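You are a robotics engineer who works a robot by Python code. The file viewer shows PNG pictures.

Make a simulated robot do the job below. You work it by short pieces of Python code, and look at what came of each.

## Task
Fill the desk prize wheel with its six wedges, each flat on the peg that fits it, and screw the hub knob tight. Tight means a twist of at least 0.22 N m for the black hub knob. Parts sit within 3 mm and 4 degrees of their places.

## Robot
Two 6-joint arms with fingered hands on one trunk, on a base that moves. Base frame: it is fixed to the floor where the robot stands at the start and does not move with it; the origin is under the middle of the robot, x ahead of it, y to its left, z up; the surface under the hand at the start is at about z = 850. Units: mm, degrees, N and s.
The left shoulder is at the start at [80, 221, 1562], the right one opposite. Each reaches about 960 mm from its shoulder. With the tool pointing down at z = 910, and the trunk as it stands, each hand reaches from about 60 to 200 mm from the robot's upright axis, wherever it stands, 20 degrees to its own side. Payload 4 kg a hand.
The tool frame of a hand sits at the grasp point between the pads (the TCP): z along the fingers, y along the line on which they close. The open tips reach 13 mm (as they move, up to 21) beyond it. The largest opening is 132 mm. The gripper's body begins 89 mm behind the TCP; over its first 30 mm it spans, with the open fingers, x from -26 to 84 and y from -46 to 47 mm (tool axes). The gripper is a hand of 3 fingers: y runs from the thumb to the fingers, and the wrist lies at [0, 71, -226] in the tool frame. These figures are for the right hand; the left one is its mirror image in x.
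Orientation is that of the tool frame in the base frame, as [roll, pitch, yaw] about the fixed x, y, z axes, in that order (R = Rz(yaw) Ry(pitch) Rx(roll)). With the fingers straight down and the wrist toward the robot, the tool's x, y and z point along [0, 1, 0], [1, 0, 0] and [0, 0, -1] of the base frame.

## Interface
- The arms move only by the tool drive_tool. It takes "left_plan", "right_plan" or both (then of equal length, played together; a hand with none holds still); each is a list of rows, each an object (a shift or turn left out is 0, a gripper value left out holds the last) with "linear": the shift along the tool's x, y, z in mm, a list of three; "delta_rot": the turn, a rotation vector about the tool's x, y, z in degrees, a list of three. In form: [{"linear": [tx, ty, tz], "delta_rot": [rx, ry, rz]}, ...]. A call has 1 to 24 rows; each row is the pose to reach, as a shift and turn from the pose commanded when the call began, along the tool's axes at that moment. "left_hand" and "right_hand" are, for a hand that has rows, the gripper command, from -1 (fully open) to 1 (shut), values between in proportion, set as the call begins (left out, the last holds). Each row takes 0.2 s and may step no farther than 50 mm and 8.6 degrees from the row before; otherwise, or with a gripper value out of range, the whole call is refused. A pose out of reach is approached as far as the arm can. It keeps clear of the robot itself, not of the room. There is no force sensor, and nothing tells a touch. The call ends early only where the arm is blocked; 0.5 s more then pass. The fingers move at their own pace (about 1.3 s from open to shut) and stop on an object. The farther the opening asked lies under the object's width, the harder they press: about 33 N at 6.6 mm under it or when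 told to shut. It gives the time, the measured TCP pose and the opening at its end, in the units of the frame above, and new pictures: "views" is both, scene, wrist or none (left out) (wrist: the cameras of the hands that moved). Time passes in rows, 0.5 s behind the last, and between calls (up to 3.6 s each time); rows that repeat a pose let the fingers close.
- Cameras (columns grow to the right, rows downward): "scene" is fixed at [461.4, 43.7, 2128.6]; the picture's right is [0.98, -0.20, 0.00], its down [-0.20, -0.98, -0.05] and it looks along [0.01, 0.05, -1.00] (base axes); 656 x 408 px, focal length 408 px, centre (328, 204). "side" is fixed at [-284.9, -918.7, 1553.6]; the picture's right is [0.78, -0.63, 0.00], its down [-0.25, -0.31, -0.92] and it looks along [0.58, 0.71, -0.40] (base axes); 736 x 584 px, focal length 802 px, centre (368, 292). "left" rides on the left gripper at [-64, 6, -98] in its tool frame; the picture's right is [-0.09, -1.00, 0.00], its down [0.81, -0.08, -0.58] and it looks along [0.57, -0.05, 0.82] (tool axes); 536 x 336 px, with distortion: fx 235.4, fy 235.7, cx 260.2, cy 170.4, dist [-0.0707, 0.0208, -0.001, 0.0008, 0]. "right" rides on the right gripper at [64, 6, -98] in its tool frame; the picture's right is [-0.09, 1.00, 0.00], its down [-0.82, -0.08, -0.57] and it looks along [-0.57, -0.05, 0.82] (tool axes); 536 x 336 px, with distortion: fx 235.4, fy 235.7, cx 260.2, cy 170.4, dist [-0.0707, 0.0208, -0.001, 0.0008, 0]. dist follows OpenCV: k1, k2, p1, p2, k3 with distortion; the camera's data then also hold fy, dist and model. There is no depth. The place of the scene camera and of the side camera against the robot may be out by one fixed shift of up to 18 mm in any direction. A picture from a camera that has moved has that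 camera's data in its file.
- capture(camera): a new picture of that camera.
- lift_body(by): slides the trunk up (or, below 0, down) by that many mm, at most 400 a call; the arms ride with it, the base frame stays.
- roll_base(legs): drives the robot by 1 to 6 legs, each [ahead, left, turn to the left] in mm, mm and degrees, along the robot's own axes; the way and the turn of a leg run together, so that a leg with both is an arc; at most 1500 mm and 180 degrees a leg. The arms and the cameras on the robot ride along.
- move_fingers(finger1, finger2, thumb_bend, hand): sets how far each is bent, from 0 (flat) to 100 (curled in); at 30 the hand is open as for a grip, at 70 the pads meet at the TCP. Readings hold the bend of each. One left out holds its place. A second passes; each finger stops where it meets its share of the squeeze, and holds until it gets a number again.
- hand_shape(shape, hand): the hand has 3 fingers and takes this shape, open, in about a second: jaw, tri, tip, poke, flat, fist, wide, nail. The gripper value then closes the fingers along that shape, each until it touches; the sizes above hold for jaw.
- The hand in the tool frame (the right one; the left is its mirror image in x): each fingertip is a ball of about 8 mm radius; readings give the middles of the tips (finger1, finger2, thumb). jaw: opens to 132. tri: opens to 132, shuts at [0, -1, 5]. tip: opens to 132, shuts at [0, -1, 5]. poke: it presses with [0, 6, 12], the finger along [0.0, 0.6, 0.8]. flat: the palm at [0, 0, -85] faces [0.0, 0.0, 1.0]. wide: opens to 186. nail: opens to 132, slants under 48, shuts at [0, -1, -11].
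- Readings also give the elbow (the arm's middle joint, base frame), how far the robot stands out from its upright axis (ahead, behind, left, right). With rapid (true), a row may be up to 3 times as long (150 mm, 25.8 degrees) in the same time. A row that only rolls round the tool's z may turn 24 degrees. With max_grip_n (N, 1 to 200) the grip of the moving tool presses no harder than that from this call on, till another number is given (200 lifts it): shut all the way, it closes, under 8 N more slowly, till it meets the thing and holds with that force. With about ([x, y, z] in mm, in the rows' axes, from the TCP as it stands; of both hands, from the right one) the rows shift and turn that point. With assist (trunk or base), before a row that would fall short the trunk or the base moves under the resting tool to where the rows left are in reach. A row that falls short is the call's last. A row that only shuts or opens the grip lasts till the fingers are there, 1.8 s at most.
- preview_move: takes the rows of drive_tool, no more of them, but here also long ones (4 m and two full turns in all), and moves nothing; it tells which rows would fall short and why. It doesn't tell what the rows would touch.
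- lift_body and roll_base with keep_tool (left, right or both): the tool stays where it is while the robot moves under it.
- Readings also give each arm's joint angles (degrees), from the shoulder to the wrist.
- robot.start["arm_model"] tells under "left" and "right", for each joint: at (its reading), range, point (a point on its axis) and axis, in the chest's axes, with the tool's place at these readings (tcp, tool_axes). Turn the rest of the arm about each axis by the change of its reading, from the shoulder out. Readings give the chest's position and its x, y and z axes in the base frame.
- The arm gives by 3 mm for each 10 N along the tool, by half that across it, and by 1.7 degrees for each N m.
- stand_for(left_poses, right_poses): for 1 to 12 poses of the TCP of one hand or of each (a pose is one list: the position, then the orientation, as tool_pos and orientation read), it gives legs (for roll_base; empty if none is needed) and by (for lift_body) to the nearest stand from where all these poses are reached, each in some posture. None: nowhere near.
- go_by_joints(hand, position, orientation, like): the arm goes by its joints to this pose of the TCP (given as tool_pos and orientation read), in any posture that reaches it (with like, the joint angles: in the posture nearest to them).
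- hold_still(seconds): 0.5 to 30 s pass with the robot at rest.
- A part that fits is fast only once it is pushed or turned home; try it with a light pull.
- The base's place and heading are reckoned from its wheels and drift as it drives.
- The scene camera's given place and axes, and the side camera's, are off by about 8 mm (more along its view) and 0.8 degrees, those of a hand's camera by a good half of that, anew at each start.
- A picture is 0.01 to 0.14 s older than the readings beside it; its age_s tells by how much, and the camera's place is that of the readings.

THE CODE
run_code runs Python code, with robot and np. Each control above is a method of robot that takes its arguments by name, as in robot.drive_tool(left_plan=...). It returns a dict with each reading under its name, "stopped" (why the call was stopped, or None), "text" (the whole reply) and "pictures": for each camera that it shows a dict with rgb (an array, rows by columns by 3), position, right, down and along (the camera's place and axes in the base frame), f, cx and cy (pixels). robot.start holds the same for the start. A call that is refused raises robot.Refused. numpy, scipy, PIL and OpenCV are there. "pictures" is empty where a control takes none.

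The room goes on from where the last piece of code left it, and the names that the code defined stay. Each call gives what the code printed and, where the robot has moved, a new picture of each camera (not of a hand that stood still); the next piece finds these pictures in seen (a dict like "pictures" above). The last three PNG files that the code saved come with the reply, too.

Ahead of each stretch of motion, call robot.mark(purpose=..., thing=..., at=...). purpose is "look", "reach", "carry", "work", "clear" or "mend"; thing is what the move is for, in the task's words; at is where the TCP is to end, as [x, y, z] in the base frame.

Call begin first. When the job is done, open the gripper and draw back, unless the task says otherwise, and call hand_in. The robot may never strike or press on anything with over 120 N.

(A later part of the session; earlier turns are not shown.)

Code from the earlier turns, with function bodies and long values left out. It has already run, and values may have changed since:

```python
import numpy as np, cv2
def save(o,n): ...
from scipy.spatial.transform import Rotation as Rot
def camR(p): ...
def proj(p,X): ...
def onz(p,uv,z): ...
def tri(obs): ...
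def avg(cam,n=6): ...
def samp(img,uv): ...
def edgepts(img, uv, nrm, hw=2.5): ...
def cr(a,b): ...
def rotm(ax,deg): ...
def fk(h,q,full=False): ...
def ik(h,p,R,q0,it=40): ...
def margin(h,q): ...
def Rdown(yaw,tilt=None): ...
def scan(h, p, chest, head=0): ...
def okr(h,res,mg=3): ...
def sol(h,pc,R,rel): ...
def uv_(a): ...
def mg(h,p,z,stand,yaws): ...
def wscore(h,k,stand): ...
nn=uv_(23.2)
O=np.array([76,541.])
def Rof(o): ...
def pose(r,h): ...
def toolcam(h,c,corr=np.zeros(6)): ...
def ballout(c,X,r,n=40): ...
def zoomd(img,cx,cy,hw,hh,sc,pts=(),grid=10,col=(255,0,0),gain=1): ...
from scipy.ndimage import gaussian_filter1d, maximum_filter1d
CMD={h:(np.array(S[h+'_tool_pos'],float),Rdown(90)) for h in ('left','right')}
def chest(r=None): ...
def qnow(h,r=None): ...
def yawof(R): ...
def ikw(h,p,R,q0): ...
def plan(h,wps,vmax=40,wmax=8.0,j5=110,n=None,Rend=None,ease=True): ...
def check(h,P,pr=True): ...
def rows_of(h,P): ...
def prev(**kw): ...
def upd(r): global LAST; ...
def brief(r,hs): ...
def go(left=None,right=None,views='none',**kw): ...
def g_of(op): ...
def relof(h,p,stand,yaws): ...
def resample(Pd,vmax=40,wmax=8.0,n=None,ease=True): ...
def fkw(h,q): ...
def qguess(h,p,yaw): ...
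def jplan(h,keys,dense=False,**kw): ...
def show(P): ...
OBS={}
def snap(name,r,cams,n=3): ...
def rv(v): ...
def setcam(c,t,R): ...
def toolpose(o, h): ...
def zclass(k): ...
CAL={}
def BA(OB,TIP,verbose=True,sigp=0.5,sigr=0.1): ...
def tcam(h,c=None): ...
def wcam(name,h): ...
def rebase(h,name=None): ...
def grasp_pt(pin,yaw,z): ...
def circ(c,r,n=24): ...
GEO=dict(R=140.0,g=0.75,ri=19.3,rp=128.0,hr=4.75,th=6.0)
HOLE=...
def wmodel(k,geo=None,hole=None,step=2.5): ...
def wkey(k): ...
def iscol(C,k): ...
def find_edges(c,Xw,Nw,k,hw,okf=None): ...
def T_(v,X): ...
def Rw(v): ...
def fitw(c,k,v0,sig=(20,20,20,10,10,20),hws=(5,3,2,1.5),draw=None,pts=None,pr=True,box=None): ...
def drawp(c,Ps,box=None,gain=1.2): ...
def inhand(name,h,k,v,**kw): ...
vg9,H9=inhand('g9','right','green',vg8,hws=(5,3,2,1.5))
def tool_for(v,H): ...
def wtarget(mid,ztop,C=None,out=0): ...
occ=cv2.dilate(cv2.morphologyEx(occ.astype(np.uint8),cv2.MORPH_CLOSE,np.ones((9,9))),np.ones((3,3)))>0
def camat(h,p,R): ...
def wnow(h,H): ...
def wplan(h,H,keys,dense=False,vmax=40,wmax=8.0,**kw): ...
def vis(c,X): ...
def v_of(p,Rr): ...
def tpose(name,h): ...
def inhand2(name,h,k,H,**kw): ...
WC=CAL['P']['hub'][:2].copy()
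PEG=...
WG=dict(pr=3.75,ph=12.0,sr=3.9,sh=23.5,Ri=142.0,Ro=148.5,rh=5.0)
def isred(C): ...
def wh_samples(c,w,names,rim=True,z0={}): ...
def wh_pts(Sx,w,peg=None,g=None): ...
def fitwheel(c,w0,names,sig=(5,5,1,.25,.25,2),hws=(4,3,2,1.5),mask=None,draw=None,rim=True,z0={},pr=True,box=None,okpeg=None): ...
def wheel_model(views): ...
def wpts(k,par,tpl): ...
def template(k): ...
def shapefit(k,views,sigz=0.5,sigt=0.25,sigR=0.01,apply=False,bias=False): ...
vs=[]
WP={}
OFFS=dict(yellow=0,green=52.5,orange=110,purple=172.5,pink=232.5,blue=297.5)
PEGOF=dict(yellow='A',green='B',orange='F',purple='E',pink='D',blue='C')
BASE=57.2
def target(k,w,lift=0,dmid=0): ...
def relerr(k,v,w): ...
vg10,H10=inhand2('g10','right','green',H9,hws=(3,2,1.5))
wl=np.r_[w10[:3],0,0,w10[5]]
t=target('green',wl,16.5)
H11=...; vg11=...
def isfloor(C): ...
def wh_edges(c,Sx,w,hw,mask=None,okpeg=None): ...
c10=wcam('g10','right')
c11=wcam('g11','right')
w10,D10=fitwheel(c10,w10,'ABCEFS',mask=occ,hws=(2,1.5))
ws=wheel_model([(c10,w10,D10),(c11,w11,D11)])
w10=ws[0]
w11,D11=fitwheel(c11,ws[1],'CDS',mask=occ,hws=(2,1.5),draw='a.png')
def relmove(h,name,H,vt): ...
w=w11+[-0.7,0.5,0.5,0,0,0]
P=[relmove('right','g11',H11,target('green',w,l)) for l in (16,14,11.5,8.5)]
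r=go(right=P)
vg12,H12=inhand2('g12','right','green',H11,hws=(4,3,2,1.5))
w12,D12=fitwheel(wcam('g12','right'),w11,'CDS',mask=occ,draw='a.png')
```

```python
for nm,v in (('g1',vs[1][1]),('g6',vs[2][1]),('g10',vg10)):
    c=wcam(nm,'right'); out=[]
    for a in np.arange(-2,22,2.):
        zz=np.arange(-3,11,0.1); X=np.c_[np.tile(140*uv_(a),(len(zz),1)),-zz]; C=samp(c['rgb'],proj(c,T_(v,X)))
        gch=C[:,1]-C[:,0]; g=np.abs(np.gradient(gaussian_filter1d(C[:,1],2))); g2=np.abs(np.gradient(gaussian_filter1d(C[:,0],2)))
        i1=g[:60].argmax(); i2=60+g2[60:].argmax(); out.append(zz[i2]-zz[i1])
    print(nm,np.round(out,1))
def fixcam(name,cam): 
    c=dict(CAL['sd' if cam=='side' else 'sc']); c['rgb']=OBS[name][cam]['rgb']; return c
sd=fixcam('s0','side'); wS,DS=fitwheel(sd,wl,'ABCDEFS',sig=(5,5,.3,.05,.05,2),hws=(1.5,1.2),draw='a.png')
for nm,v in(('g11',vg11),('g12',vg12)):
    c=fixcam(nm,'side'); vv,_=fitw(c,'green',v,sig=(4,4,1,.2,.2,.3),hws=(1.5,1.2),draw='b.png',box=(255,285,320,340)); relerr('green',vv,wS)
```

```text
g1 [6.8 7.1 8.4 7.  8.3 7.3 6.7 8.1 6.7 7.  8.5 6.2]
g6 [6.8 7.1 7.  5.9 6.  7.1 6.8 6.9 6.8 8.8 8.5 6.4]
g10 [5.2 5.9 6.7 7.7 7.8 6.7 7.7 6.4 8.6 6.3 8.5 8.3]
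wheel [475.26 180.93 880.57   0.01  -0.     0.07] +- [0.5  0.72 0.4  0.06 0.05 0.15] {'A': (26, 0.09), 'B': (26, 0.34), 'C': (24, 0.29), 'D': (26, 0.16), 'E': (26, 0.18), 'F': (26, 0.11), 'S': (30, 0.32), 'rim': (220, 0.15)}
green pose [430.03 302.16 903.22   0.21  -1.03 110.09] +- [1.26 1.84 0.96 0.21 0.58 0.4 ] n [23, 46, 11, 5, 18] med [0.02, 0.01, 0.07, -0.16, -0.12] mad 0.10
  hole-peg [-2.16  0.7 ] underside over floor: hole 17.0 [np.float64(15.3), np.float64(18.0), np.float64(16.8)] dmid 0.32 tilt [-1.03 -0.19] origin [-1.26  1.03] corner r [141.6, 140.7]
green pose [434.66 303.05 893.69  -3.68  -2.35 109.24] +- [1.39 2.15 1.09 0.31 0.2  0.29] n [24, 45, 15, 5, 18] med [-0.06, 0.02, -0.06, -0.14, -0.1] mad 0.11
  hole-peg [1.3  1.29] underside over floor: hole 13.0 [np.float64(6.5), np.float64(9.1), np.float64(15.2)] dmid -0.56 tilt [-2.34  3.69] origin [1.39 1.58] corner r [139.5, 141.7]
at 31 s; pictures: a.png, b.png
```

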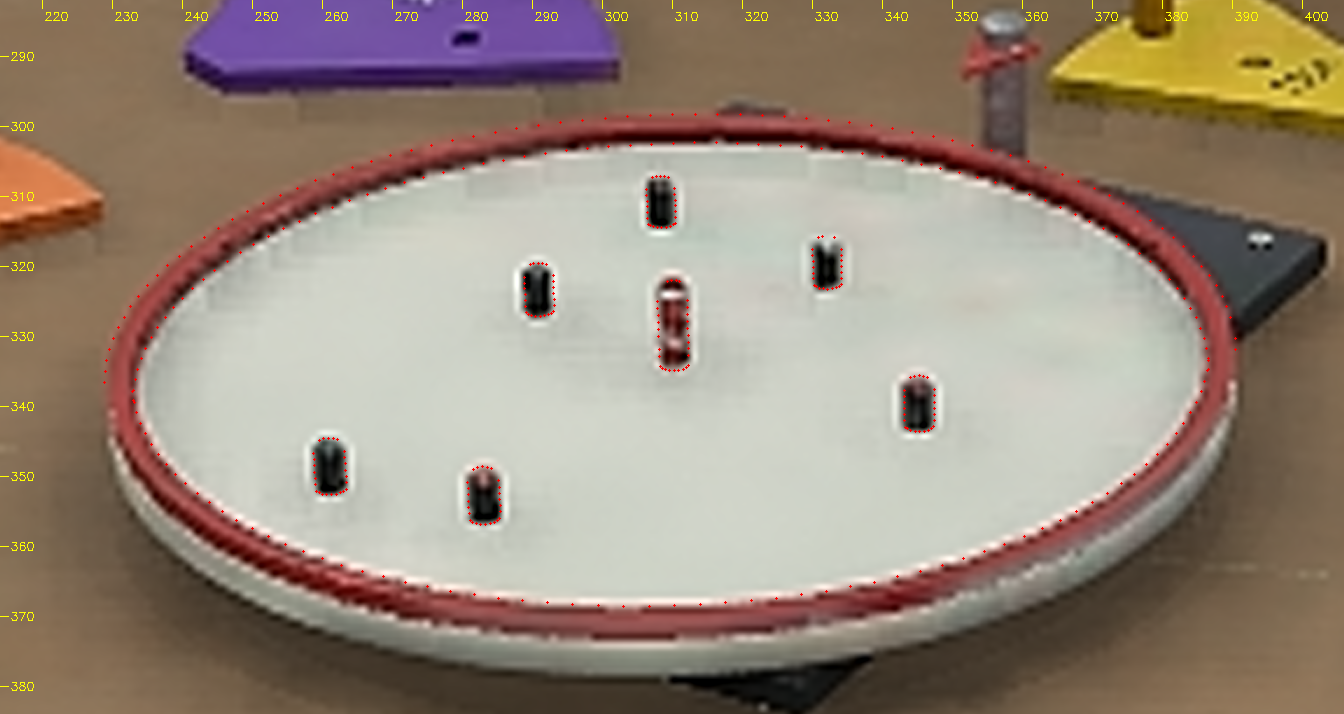

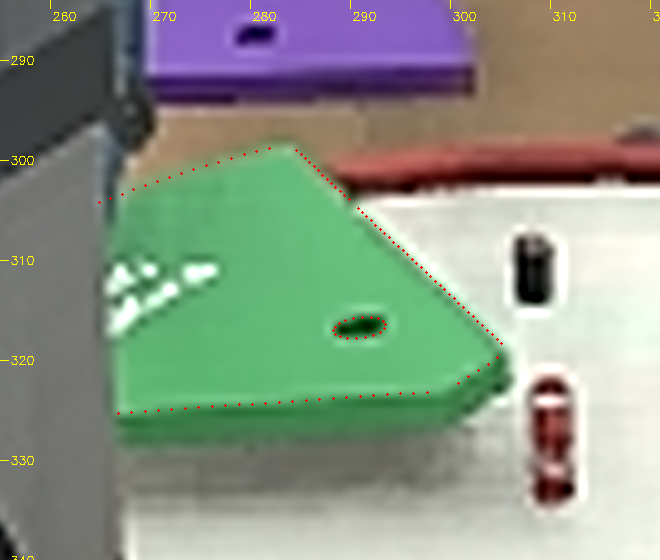

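```python
GEO['th']=7.0
T=[]
for nm,v,w in(('g10',vg10,w10),('g11',vg11,w11),('g12',vg12,w12)):
    c=wcam(nm,'right'); K=wkey('green'); u=proj(c,T_(v,K['hole'])); pg=np.r_[PEG['B'][0]*uv_(PEG['B'][1]),WG['ph']]
    Ps=[proj(c,T_(v,circ(K['hole']-[0,0,7],4.85)))]
    if nm!='g10': Ps.append(proj(c,circ(pg,3.9)@Rw(w).T+w[:3]))
    im=255*(c['rgb']/255)**0.5
    T.append(np.vstack([zoomd(im,round(u[0]),round(u[1]),12,10,20,grid=5),zoomd(im,round(u[0]),round(u[1]),12,10,20,Ps,grid=5)]))
save(np.hstack(T),'a.png')
sd=fixcam('s0','side'); sc=fixcam('s0','scene')
# peg blob centres in the fixed cameras against the model
wC,DC=fitwheel(sc,wl,'ABCDEFS',sig=(5,5,.3,.05,.05,2),hws=(1.5,1.2))
T=[]
for k in 'ABCDEF':
    X=np.r_[PEG[k][0]*uv_(PEG[k][1]),0]
    u=proj(sc,X@Rw(wC).T+wC[:3]); u2=proj(sd,X@Rw(wS).T+wS[:3])
    T.append(np.vstack([zoomd(sc,u[0],u[1],4,4,30,[proj(sc,circ(X+[0,0,z],3.9)@Rw(wC).T+wC[:3]) for z in(0,12)],grid=5),zoomd(sd,u2[0],u2[1]-3,4,6,30,[proj(sd,circ(X+[0,0,z],3.9)@Rw(wS).T+wS[:3]) for z in(0,12)],grid=5)]))
save(np.hstack(T),'b.png')
```

```text
wheel [474.41 180.34 880.64  -0.     0.     0.05] +- [0.2  0.25 0.3  0.05 0.05 0.22] {'A': (26, 0.27), 'B': (26, 0.25), 'C': (26, 0.32), 'D': (26, 0.14), 'E': (26, 0.19), 'F': (26, 0.1), 'S': (32, 0.15), 'rim': (288, 0.16)}
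at 31 s; pictures: a.png, b.png
```

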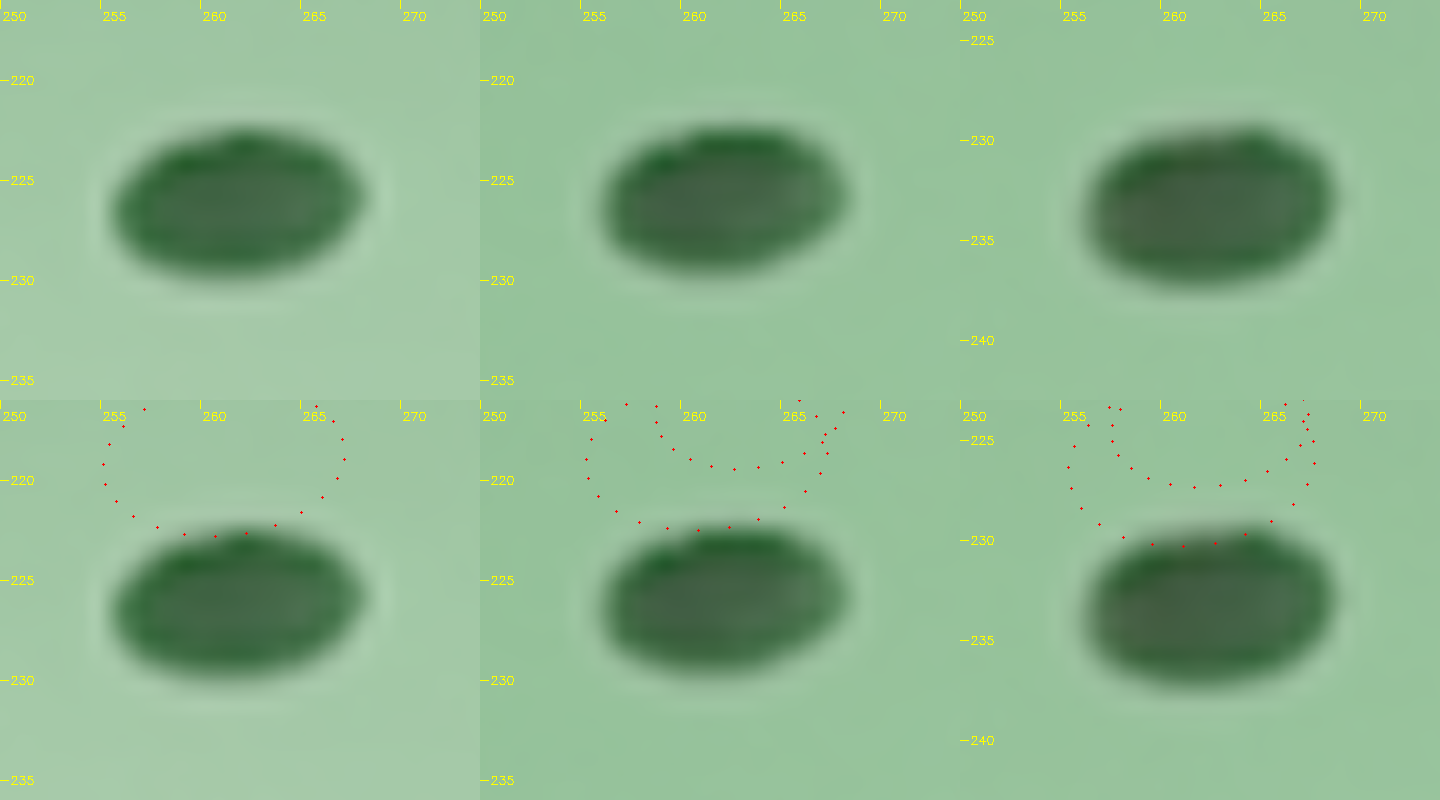

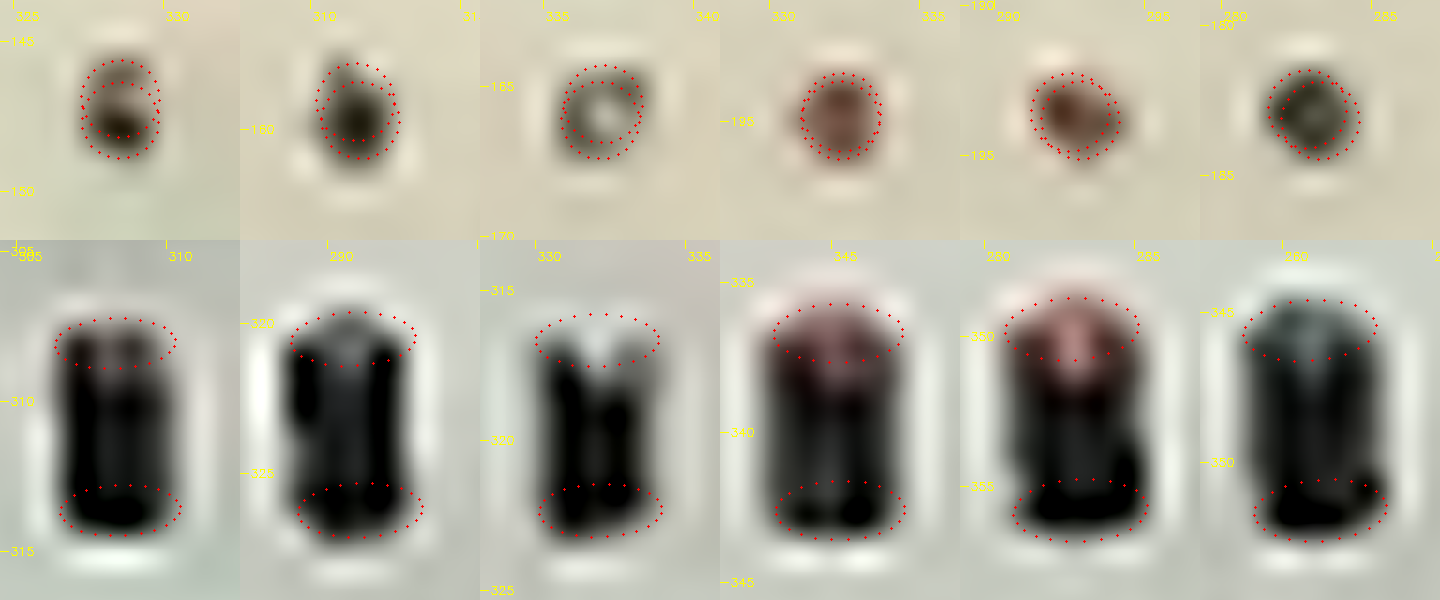

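```python
BIAS=np.array([-0.6,1.0,1.0,0,0,0])
w=w12.copy(); 
t=target('green',w,13.8)+BIAS
p1,R1=relmove('right','g12',H12,t); p0,R0=CMD['right']; print(p1-p0,np.degrees(Rot.from_matrix(R1@R0.T).as_rotvec()))
from scipy.spatial.transform import Slerp
def lerp(A,B,us):
    sl=Slerp([0,1],Rot.from_matrix([A[1],B[1]])); return [(A[0]*(1-u)+B[0]*u,sl(u).as_matrix()) for u in us]
robot.mark(purpose='mend',thing='green wedge',at=p1.tolist())
P=lerp((p0,R0),(p1,R1),(0.4,0.8,1,1)); check('right',P)
r=go(right=P[:3])
snap('g13',r,['right','side'])
vg13,H13=inhand2('g13','right','green',H12,hws=(4,3,2,1.5))
w13,D13=fitwheel(wcam('g13','right'),w12,'CDS',mask=occ)
def relerr(k,v,w):
    K=wkey(k); pg=PEG[PEGOF[k]]; f=lambda X:(T_(v,X)-w[:3])@Rw(w); th=GEO['th']
    hl=f(K['hole']); Rr=Rw(w).T@Rw(v); dm=(yawof(Rr)-BASE-OFFS[k]+180)%360-180; e=hl[:2]-pg[0]*uv_(pg[1]); m=BASE+OFFS[k]
    print('  hole-peg',e,'(out %.2f, ccw %.2f)'%(e@uv_(m),e@uv_(m+90)),'underside: hole %.1f'%(hl[2]-th),np.array([f(K[a])[2]-th for a in('cL','cR','iL')]),'dmid %.2f'%dm,'tilt',np.degrees(Rr[:2,2]),'origin',f(np.zeros(3))[:2],'corner r',np.array([np.linalg.norm(f(K[a])[:2]) for a in('cL','cR')]))
relerr('green',vg13,w13)
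vv,_=fitw(fixcam('g13','side'),'green',vg13,sig=(4,4,1,.2,.2,.3),hws=(1.5,1.2),draw='b.png',box=(255,285,320,340)); relerr('green',vv,wS)
```

```text
[0.79 0.47 7.27] [ 4.11  2.21 -0.05]
right 4 rows; qmin [ -54.   24.   52.   25. -104.   51.] qmax [ -53.   26.   56.   27. -103.   52.] err 0.0 tilt 5.8 end [ -53.   24.   56.   27. -104.   51.] dq [1. 1. 3. 1. 1. 1.]
right t 32.1 pos [432.4 298.7 916.6] ori [175.9, 1.4, 117.8] d [-0.81 -0.93 -1.11] dr [ 0.03 -0.1   0.24] open 3.8 q [-53.7, 22.8, 0.0, 56.4, 26.5, -103.6, 50.6] stopped None
green pose [434.7  301.14 901.2    3.18   2.29 108.28] +- [0.46 0.38 0.63 0.27 0.39 0.36] n [32, 23, 33, 5, 18] med [-0.0, -0.04, 0.02, 0.08, -0.03] mad 0.08
  in tool: pin base [ 1.49  2.07 15.84] normal [-5.29  4.65] heading 9.87
wheel [475.84 178.88 879.57  -0.18  -0.03  -0.56] +- [0.12 0.15 0.19 0.1  0.1  0.19] {'C': (21, 0.12), 'D': (26, 0.1), 'S': (23, 0.19), 'rim': (143, 0.15)}
  hole-peg [-0.99  0.68] (out 0.97, ccw 0.70) underside: hole 9.5 [15.88 12.88  7.62] dmid -0.89 tilt [ 2.35 -3.33] origin [-1.17  0.89] corner r [141.14 140.45]
green pose [434.73 302.96 901.37   3.21   2.24 108.31] +- [1.35 2.05 1.1  0.19 0.29 0.25] n [23, 46, 12, 5, 18] med [-0.06, 0.01, -0.04, -0.05, -0.11] mad 0.10
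  hole-peg [0.21 0.64] (out 0.53, ccw -0.41) underside: hole 8.5 [14.61 11.69  6.71] dmid -1.50 tilt [ 2.23 -3.19] origin [-0.48  0.75] corner r [140.55 140.47]
at 32 s; pictures: scene, right, side, b.png
```

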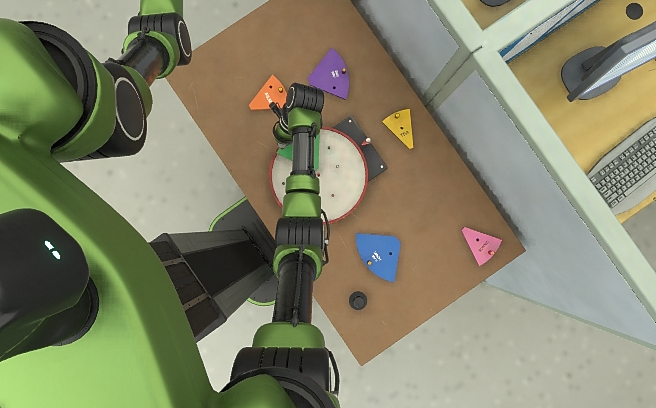

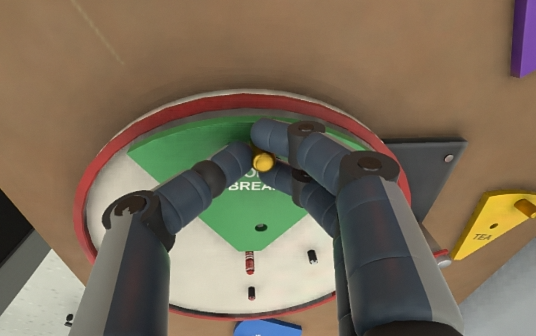

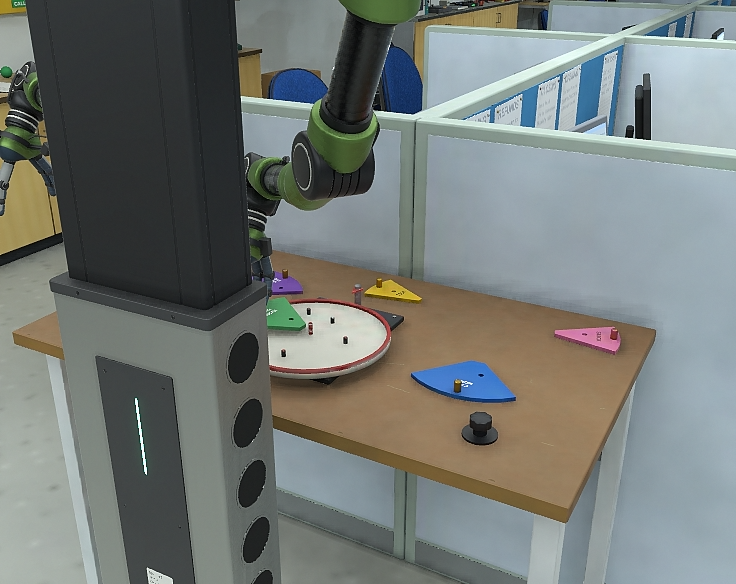

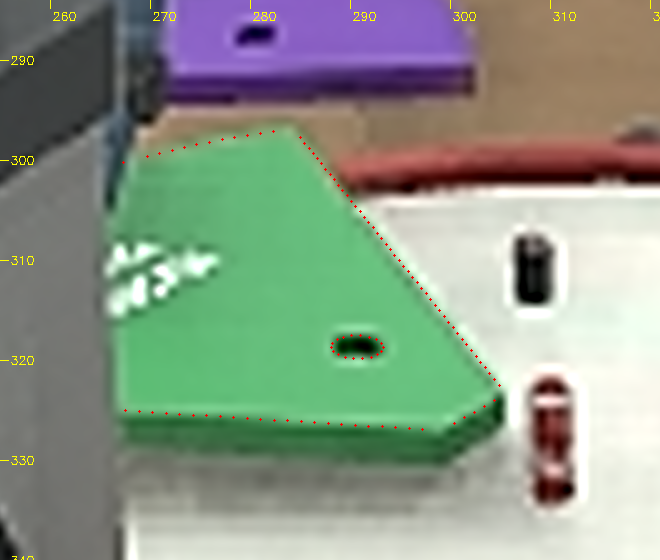

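```python
Hf=((H12[0]+H13[0])/2*[0,1,1]+[H12[0][0],0,0],rv([0,0,0])@H13[1])
# in-hand pose expected when the floor has levelled the wedge: present hand attitude kept
pm,Rm_=tpose('g13','right'); t=target('green',w13*[1,1,1,0,0,1],0,dmid=0.1)+[-0.5,0.7,0.3,0,0,0]
Rr=Rm_.T@rotm([0,0,1],vg13[5]); Hf=(Hf[0],Rr)
p1,R1=relmove('right','g13',Hf,t); p0,R0=CMD['right']; print(p1-p0,np.degrees(Rot.from_matrix(R1@R0.T).as_rotvec()))
robot.mark(purpose='carry',thing='green wedge',at=p1.tolist())
r=go(right=lerp((p0,R0),(p1,R1),(0.2,0.45,0.7,0.9,1))); print(r['right_fingertips'],r['right_bend'])
snap('g14',r,['right','side'])
p,R=tpose('g14','right')
vg14,H14=inhand('g14','right','green',v_of(p+R@Hf[0],R@Hf[1]),hws=(5,3,2,1.5),draw='a.png')
w14,D14=fitwheel(wcam('g14','right'),w13,'CDS',mask=occ); relerr('green',vg14,w14)
vv,_=fitw(fixcam('g14','side'),'green',vg14,sig=(4,4,1,.2,.2,.3),hws=(1.5,1.2),draw='b.png',box=(255,285,320,340)); relerr('green',vv,wS)
```

```text
[ -1.09   0.2  -14.24] [-0.   -0.    0.96]
right t 33.7 pos [430.4 298.5 903.1] ori [175.7, 1.0, 118.7] d [-1.71 -1.33 -0.37] dr [ 0.48 -0.09  0.18] open 3.8 q [-54.1, 23.6, 0.0, 52.7, 25.9, -100.9, 48.6] stopped None
[[12.3, 6.4, 4.8], [-12.8, 8.5, 5.0], [-0.2, -9.0, 3.3]] [71.0, 70.0, 68.0]
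green pose [433.6  300.83 888.1   -0.11   0.19 109.32] +- [0.48 0.44 0.61 0.28 0.49 0.36] n [32, 23, 31, 4, 15] med [-0.01, 0.02, -0.0, 0.12, -0.03] mad 0.09
  in tool: pin base [ 0.67  2.37 15.6 ] normal [-1.05  4.57] heading 9.40
wheel [476.67 178.47 879.93  -0.05  -0.01  -0.36] +- [0.12 0.2  0.2  0.13 0.09 0.19] {'C': (21, 0.11), 'D': (26, 0.09), 'S': (29, 0.21), 'rim': (107, 0.17)}
  hole-peg [-1.34  1.3 ] (out 1.67, ccw 0.82) underside: hole 1.3 [1.56 1.02 1.31] dmid -0.02 tilt [0.2  0.06] origin [-0.73  1.56] corner r [141.54 141.37]
green pose [431.69 301.44 888.11  -0.1   -0.72 109.32] +- [1.16 1.71 0.93 0.18 0.49 0.25] n [23, 46, 14, 5, 16] med [-0.06, 0.01, 0.03, 0.03, -0.27] mad 0.09
  hole-peg [-1.46 -0.47] (out 0.05, ccw 1.53) underside: hole 1.1 [-0.27  1.4   1.07] dmid -0.44 tilt [-0.72  0.11] origin [-1.22 -0.28] corner r [140.78 139.46]
at 34 s; pictures: scene, right, side, a.png, b.png
```

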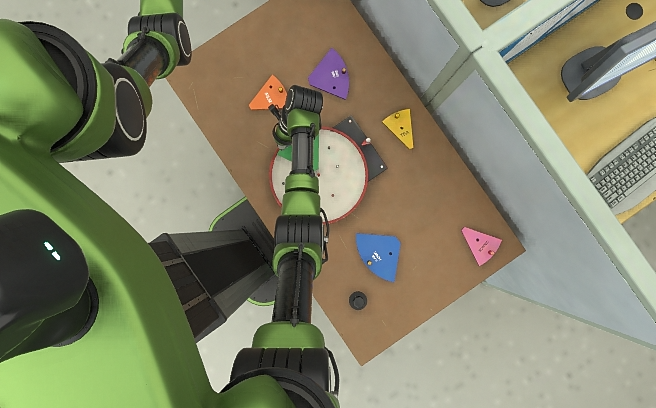

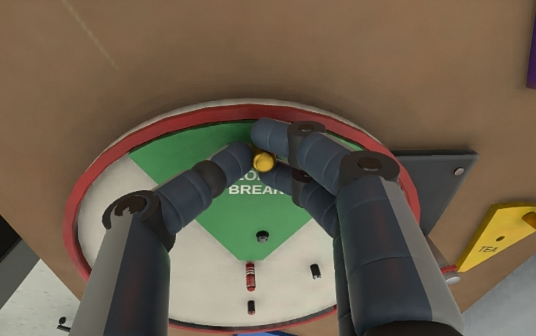

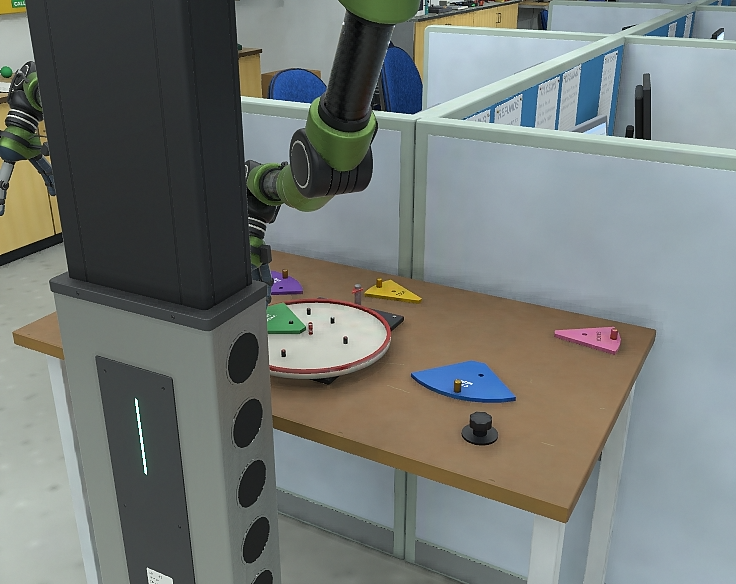

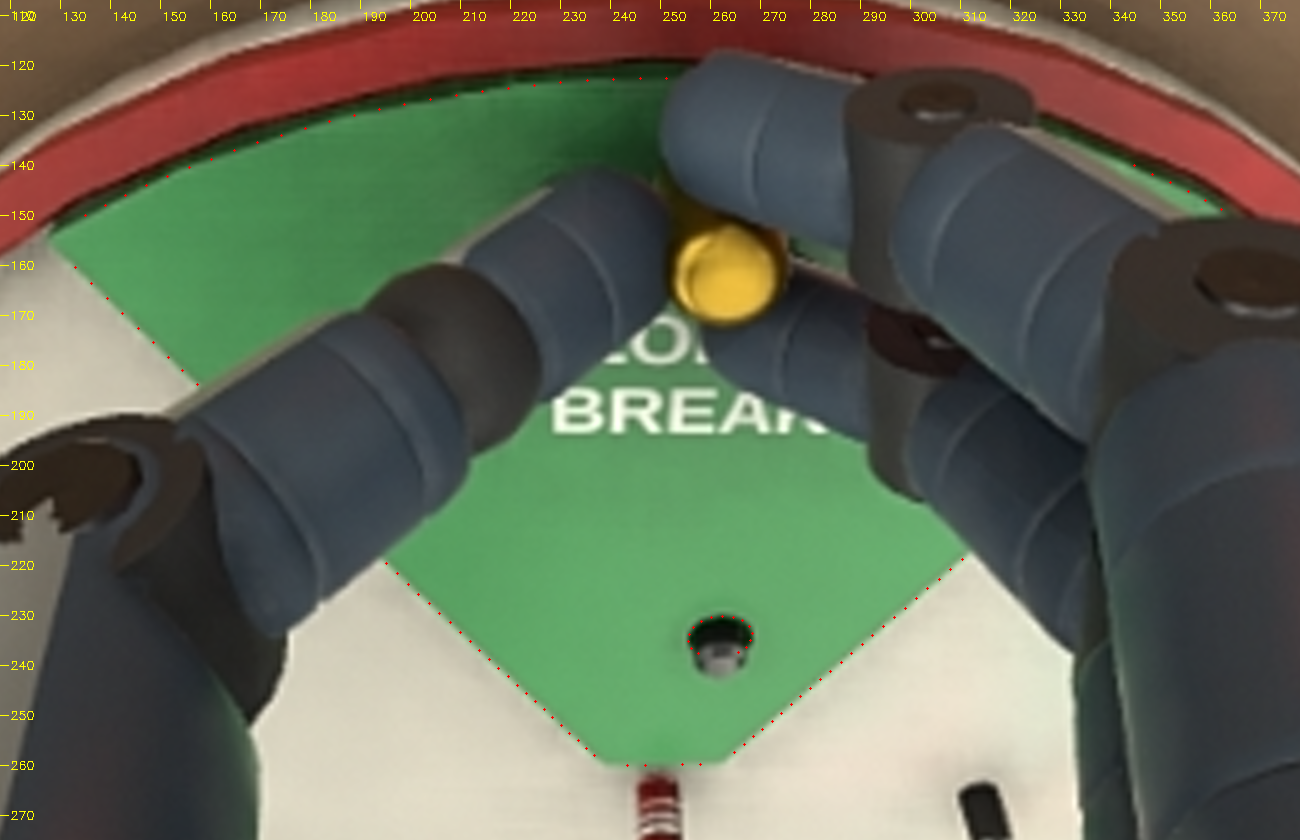

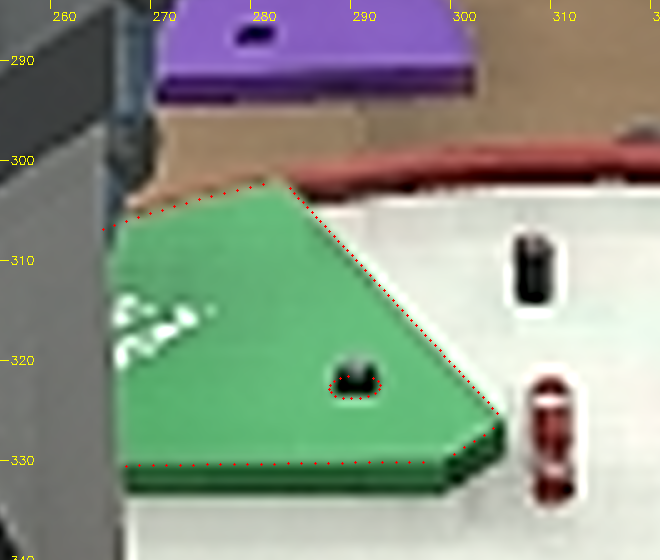

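```python
robot.mark(purpose='clear',thing='green wedge',at=CMD['right'][0].tolist())
r=go(right=[CMD['right']],right_hand=g_of(16)); print(r['right_fingertips'],r['right_bend'])
snap('g15',r,['right','side'])
vg15,H15=inhand2('g15','right','green',H14,hws=(8,5,3,2,1.5),draw='a.png')
w15,D15=fitwheel(wcam('g15','right'),w14,'CDS',mask=occ); relerr('green',vg15,w15)
```

```text
right t 34.8 pos [431.3 298.8 902.4] ori [175.8, 0.9, 118.6] d [-0.81 -1.03 -1.07] dr [0.52 0.05 0.08] open 16.7 q [-54.0, 23.7, 0.0, 52.6, 26.0, -100.9, 48.5] stopped None
[[11.8, 15.6, 5.1], [-11.6, 16.1, 4.9], [0.4, -17.3, 4.4]] [65.0, 65.0, 65.0]
green pose [433.61 300.96 888.16  -0.13   0.31 108.94] +- [0.57 0.53 0.59 0.27 0.63 0.4 ] n [33, 28, 28, 5, 14] med [0.0, -0.01, -0.03, 0.18, 0.1] mad 0.09
  in tool: pin base [ 0.26  2.18 15.78] normal [-1.02  4.58] heading 9.79
wheel [476.14 178.08 879.79  -0.1    0.05  -0.31] +- [0.12 0.24 0.23 0.13 0.1  0.19] {'C': (21, 0.08), 'D': (26, 0.07), 'S': (29, 0.25), 'rim': (86, 0.15)}
  hole-peg [-1.23  1.6 ] (out 1.92, ccw 0.62) underside: hole 1.4 [1.87 1.21 1.48] dmid -0.46 tilt [0.26 0.03] origin [-1.    1.79] corner r [141.9  141.53]
at 35 s; pictures: scene, right, side, a.png
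```

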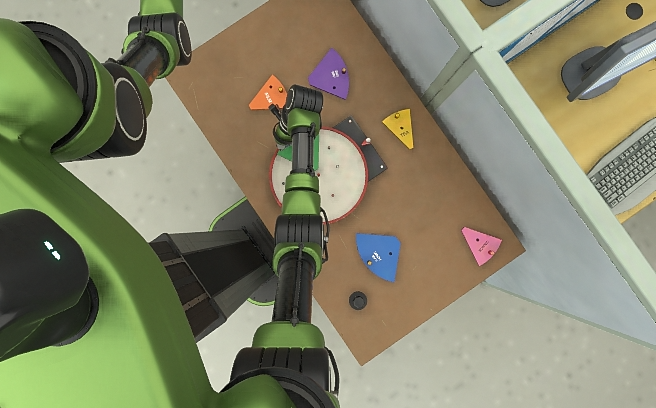

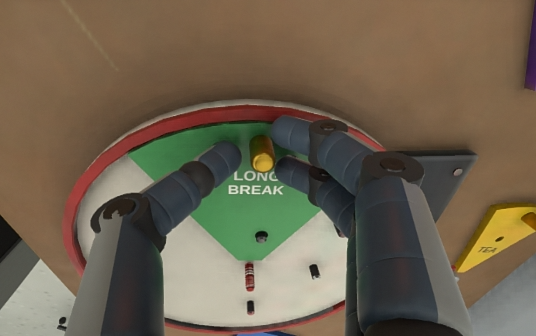

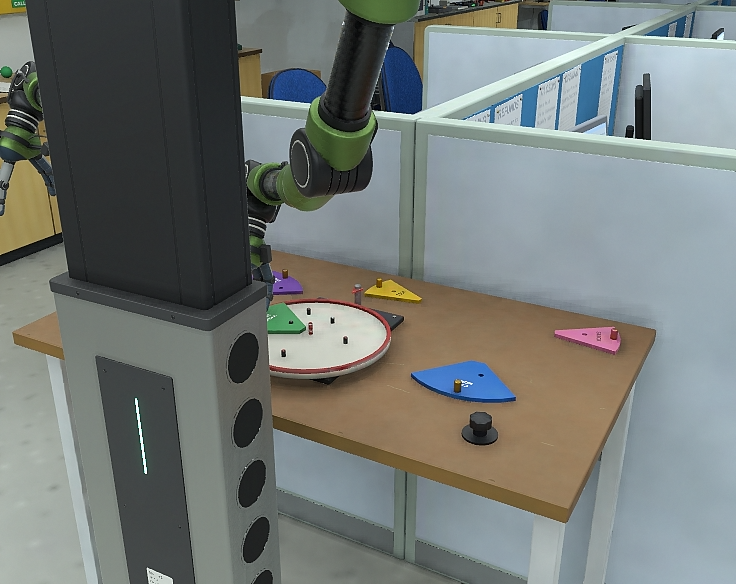

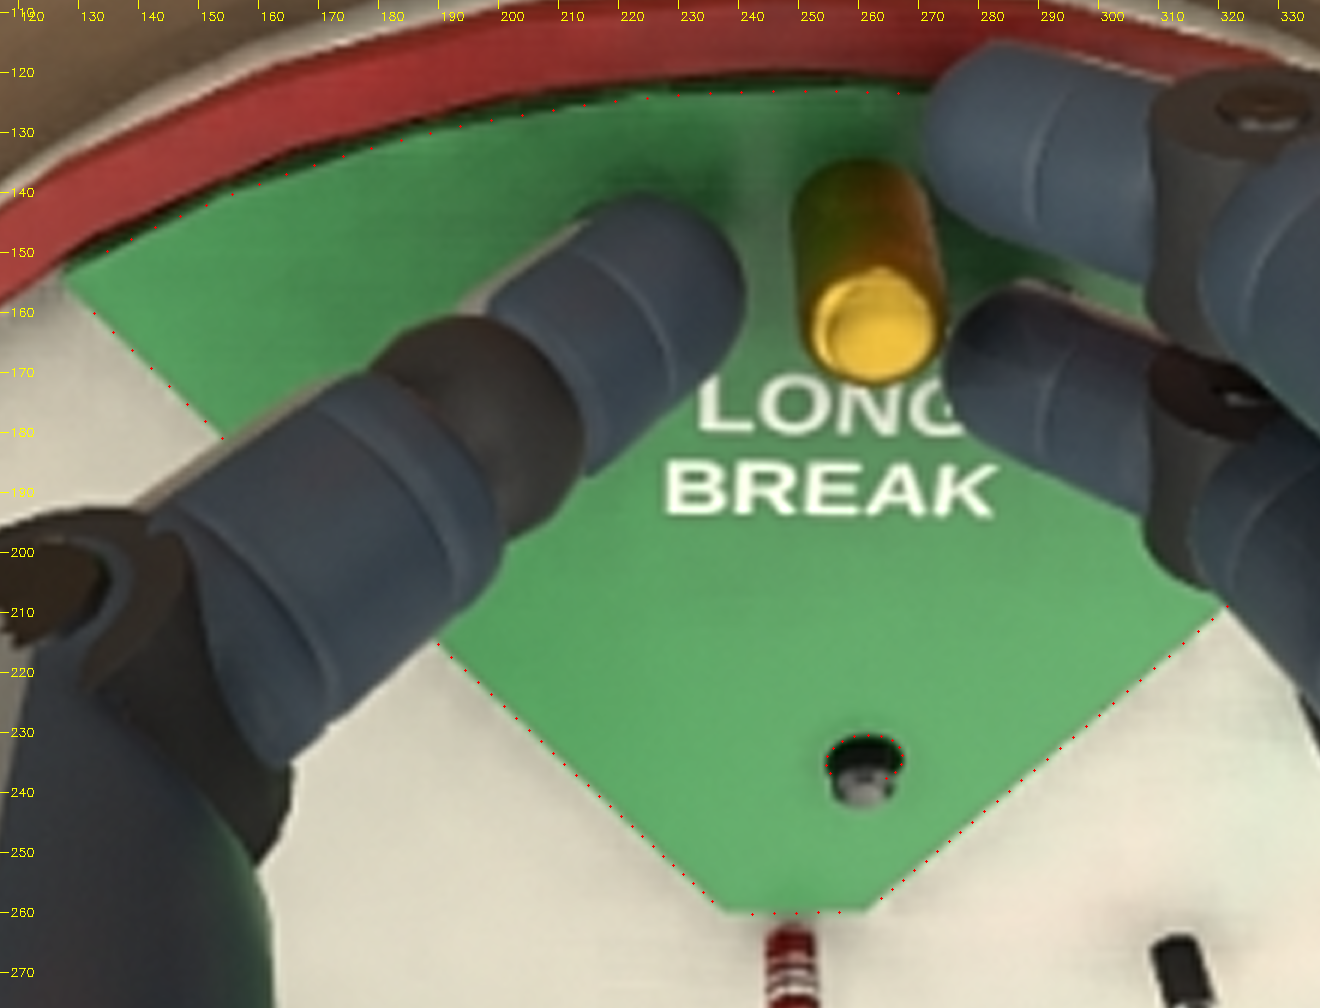

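```python
def body(h,p,R,q):
    c,A=chest(); _,_,pts,_=fk(h,q,True); J=c+pts@A.T; s=1 if h=='right' else -1
    T=lambda v:p+R@np.array(v)
    return [(J[1],J[2],70),(J[2],J[4],60),(J[4],J[5],58),(J[5],T([0,10,-120]),50),(T([0,0,-110]),T([0,0,-40]),55),(T([0,0,-40]),T([0,0,0]),30),(T([0,0,-120]),T([s*75,6,-105]),22)]
def segd(a,b,c,d):
    t=np.linspace(0,1,12)[:,None]; P=a+t*(b-a); Q=c+t*(d-c); return np.linalg.norm(P[:,None]-Q[None],axis=-1).min()
def clear2(PLf,PRt):
    n=max(len(PLf),len(PRt)); PLf=list(PLf)+[PLf[-1]]*(n-len(PLf)); PRt=list(PRt)+[PRt[-1]]*(n-len(PRt))
    QL=check('left',PLf,False); QR=check('right',PRt,False); out=[];um=[];mast=[]
    c,A=chest()
    for a,b,ql,qr in zip(PLf,PRt,QL,QR):
        BL=body('left',*a,ql[:6]); BR=body('right',*b,qr[:6])
        out.append(min(segd(x[0],x[1],y[0],y[1])-x[2]-y[2] for x in BL for y in BR))
        um.append(max((e[:2]-O)@nn+x[2] for x in BL+BR for e in x[:2]))
    print('arm gap',np.round(out).astype(int).tolist(),'max u (partition at 660)',round(max(um)))
rebase('right','g15'); rebase('left','s3')
pR=CMD['right'][0]; bl=WP['blue']; ye=WP['yellow']
for yaw in (-62,-60,-58,-55):
    a=qguess('right',np.r_[bl[:2],875],yaw); b=qguess('right',np.r_[WC+128*uv_(355),935],yaw+149); print(yaw,a,b)
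for yaw in (-120,-110,-100):
    a=qguess('left',np.r_[ye[:2],875],yaw); b=qguess('left',np.r_[WC+128*uv_(57.5),935],yaw-45.3); print(yaw,a,b)
GB=grasp_pt(bl,-58,925); GY=grasp_pt(ye,-108,925)
PR=plan('right',[(pR[0]+2,pR[1]-2,pR[2]+36,116),(560,130,945,35),(*GB,-58)],j5=112); show(PR); check('right',PR)
PLf=jplan('left',[((450,700,1010),rotm([np.sin(np.radians(62)),-np.cos(np.radians(62)),0],14)@Rdown(165)),((640,480,965),Rdown(215)),(GY,Rdown(-108))]); show(PLf); check('left',PLf)
clear2(PLf,PR)
```

```text
-62 [ 12.62 -32.26 104.68  18.92 -35.33 151.06] [ -23.86   12.46   73.98   32.13 -111.34   55.67]
-60 [ 13.54 -32.15 104.63  21.62 -36.35 146.64] [ -24.06   12.78   73.55   31.38 -112.19   53.96]
-58 [ 14.43 -32.03 104.57  24.11 -37.49 142.46] [ -24.27   13.1    73.12   30.61 -113.01   52.23]
-55 [ 15.71 -31.81 104.47  27.41 -39.38 136.61] [ -24.59   13.55   72.5    29.39 -114.21   49.61]
-120 [-10.64  28.24  39.5   39.54 -43.59 113.75] [ -3.6   -3.01  92.59  39.96 -93.15  85.82]
-110 [-11.74  26.17  42.97  33.05 -38.58 127.71] [ -3.6   -4.9   94.55  39.99 -86.79  93.53]
-100 [-13.    24.78  45.25  23.74 -34.32 144.11] [ -3.96  -6.74  96.4   39.11 -80.2  101.58]
431,298,925 y117 t4 | 440,290,941 y111 t3 | 455,276,942 y103 t3 | 471,260,943 y95 t3 | 487,244,943 y87 t3 | 502,227,944 y79 t3 | 517,210,944 y71 t2 | 530,193,944 y63 t2 | 542,175,944 y55 t2 | 551,157,944 y47 t2 | 558,139,944 y39 t2 | 560,121,944 y31 t2 | 562,102,944 y23 t1 | 564,83,943 y15 t1 | 565,64,942 y7 t1 | 567,44,941 y0 t1 | 568,24,939 y-8 t1 | 569,3,937 y-16 t0 | 570,-17,935 y-24 t0 | 571,-38,933 y-32 t0 | 571,-60,930 y-40 t0 | 571,-82,928 y-48 t0 | 572,-101,925 y-55 t0 | 572,-109,925 y-57 t0
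right 24 rows; qmin [ -54.  -34.   59.   21. -106.   51.] qmax [ 14.  22. 114.  39. -44. 147.] err 0.0 tilt 4.2 end [ 14. -34. 114.  21. -44. 147.] dq [4. 3. 7. 3. 4. 6.]
205,782,1045 y116 t2 | 242,781,1039 y123 t6 | 279,779,1035 y130 t10 | 317,772,1031 y136 t13 | 353,762,1027 y143 t15 | 388,747,1022 y150 t16 | 420,727,1017 y157 t15 | 448,701,1010 y164 t14 | 474,674,1002 y170 t12 | 500,648,995 y176 t10 | 526,621,987 y-177 t9 | 552,593,980 y-171 t7 | 576,564,974 y-164 t6 | 600,534,970 y-157 t4 | 622,504,966 y-150 t1 | 644,473,964 y-143 t0 | 665,442,960 y-136 t2 | 684,410,953 y-128 t4 | 704,378,943 y-121 t4 | 724,347,934 y-114 t3 | 743,322,927 y-109 t1 | 751,311,925 y-108 t0
left 22 rows; qmin [ -12.   21.   59.  -34. -119.  -64.] qmax [ 59.  33.  67.  40. -47. 139.] err 0.0 tilt 16.3 end [-12.  22.  59.  25. -47. 139.] dq [ 5.  1.  2.  6.  8. 12.]
arm gap [191, 193, 206, 217, 227, 237, 245, 253, 261, 267, 273, 275, 278, 281, 284, 287, 289, 292, 294, 289, 286, 295, 291, 290] max u (partition at 660) 601
at 35 s; pictures: none, as the robot has not moved
```

```python
def clip5(h,Pd,lim=111.5):
    q=qnow(h); Q=[]
    for p,R in Pd: q,e=ikw(h,p,R,q); Q.append(q)
    Q=np.array(Q); ex=np.maximum(0,-Q[:,4]-lim)
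    if ex.max()==0: return Pd
    ex=np.maximum(ex,gaussian_filter1d(maximum_filter1d(ex,9),5)); u=np.linspace(0,1,len(ex)); ex*=np.clip(np.minimum(u,1-u)/0.04,0,1)
    Q[:,4]+=ex; return [fkw(h,q) if e>1e-3 else pr for q,e,pr in zip(Q,ex,Pd)]
GB=grasp_pt(bl,-66,925); GY=grasp_pt(ye,-108,925)
PR=plan('right',[(pR[0]+2,pR[1]-2,pR[2]+36,117),(560,130,945,30),(*GB,-66)],j5=112,wmax=8.4); check('right',PR)
Pd=jplan('left',[((440,700,985),rotm([np.sin(np.radians(62)),-np.cos(np.radians(62)),0],12)@Rdown(165)),((640,480,960),Rdown(215)),(GY,Rdown(-108))],dense=True)
PLf=resample(clip5('left',Pd),n=len(PR)); show(PLf); check('left',PLf); clear2(PLf,PR)
r=robot.preview_move(left_plan=rows_of('left',PLf[:24]),right_plan=rows_of('right',PR[:24])); print(r['text'])
```

```text
right 24 rows; qmin [ -54.  -35.   59.   11. -107.   51.] qmax [ 11.  23. 115.  39. -41. 163.] err 0.0 tilt 4.2 end [ 11. -35. 115.  11. -41. 163.] dq [4. 3. 7. 3. 4. 6.]
203,787,1042 y115 t3 | 236,794,1032 y120 t8 | 270,794,1024 y126 t12 | 304,790,1016 y133 t15 | 337,783,1009 y139 t17 | 369,772,1002 y146 t18 | 400,756,996 y153 t18 | 428,735,989 y160 t18 | 454,711,982 y166 t16 | 477,685,976 y172 t14 | 499,658,972 y177 t11 | 520,630,968 y-177 t9 | 542,602,965 y-172 t7 | 565,575,963 y-166 t6 | 588,548,961 y-160 t4 | 610,520,960 y-154 t2 | 631,492,960 y-147 t0 | 651,462,959 y-141 t1 | 670,433,955 y-134 t3 | 689,403,949 y-127 t4 | 708,374,942 y-120 t4 | 727,345,933 y-114 t3 | 743,321,927 y-109 t1 | 751,311,925 y-108 t0
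left 24 rows; qmin [ -12.   21.   59.  -34. -112.  -65.] qmax [ 59.  33.  65.  40. -47. 139.] err 0.0 tilt 18.9 end [-12.  22.  59.  25. -47. 139.] dq [ 4.  1.  2.  6.  8. 10.]
arm gap [191, 198, 214, 227, 239, 249, 258, 267, 274, 280, 285, 288, 291, 294, 297, 301, 302, 302, 302, 302, 302, 299, 295, 293] max u (partition at 660) 602
right hand would fall short: row 23, 24 (row 23: joint 5 at its end (1 is at the shoulder); short by 14.0 mm and 232.0 degrees; another posture of the arm reaches the last pose; with assist the robot looks for a place from which the rows are in reach)
left fingertips at the last pose, as now bent (base frame): [[684.0, 344.0, 921.0], [677.0, 321.0, 921.0], [822.0, 287.0, 922.0]]
right fingertips at the last pose, as now bent (base frame): [[563.0, -128.0, 922.0], [552.0, -106.0, 922.0], [588.0, -103.0, 923.0]]
at 35 s; pictures: scene, side
```

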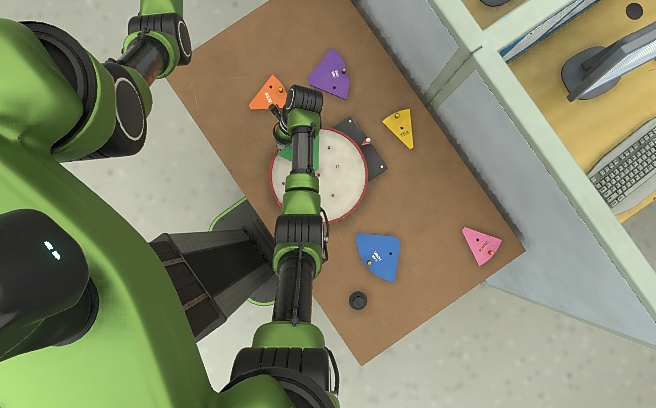

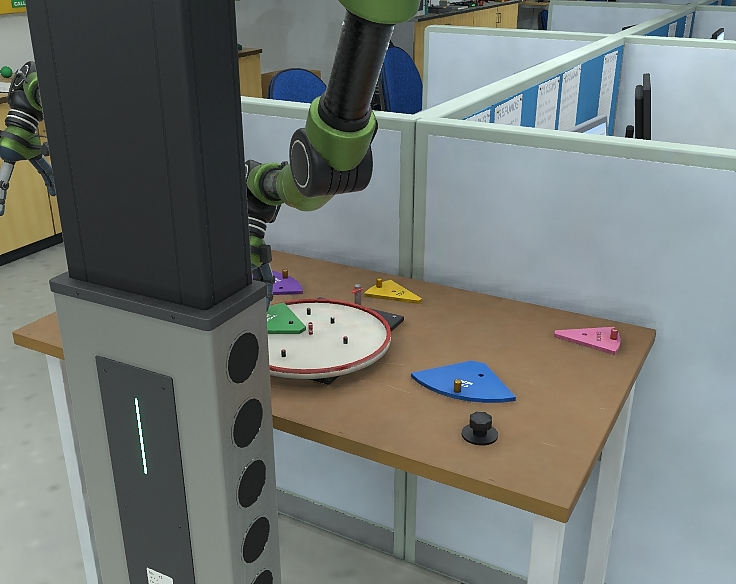

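```python
def rows_of(h,P):
    p0,R0=CMD[h]; out=[]; last=np.zeros(3)
    for p,R in P:
        v=np.degrees(Rot.from_matrix(R0.T@R).as_rotvec()); a=np.linalg.norm(v)
        if a>90:
            v2=v*(a-360)/a
            if np.linalg.norm(v2-last)<np.linalg.norm(v-last): v=v2
        last=v; out.append(dict(linear=(R0.T@(p-p0)).round(3).tolist(),delta_rot=v.round(3).tolist()))
    return out
def okprev(**kw):
    n=max(len(P) for P in kw.values()); nc=-(-n//24); sz=-(-n//nc)
    r=robot.preview_move(**{h+'_plan':rows_of(h,(list(P)+[P[-1]]*n)[:sz]) for h,P in kw.items()})
    ok='every row is in reach' in r['text']
    if not ok: print(r['text'])
    return ok
if okprev(left=PLf,right=PR):
    robot.mark(purpose='reach',thing='yellow wedge (left hand) and blue wedge (right hand)',at=GY.tolist())
    r=go(left=PLf,right=PR,left_hand=g_of(36),right_hand=g_of(36)); print(r['left_fingertips'],r['right_fingertips'])
    snap('y1',r,['left','right','scene','side'])
```

```text
left t 41.0 pos [748.9 311.2 926.5] ori [-179.8, 0.0, -108.1] d [-2.19 -0.42  1.5 ] dr [-0.06 -0.19 -0.1 ] open 36.5 q [-12.2, 21.2, 0.0, 59.4, 25.5, -47.3, 138.6] stopped None
right t 41.0 pos [ 573.8 -110.7  925.9] ori [179.9, -0.4, -65.8] d [ 1.52 -1.04  0.9 ] dr [-0.41 -0.07  0.2 ] open 36.2 q [10.2, -34.9, 0.0, 114.5, 10.3, -40.6, 163.4] stopped None
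[[-11.8, 24.9, 5.0], [12.3, 25.3, 5.0], [0.4, -27.1, 4.0]] [[12.5, 26.1, 5.2], [-11.3, 26.4, 5.6], [0.7, -26.8, 4.5]]
at 41 s; pictures: scene, right, left, side
```

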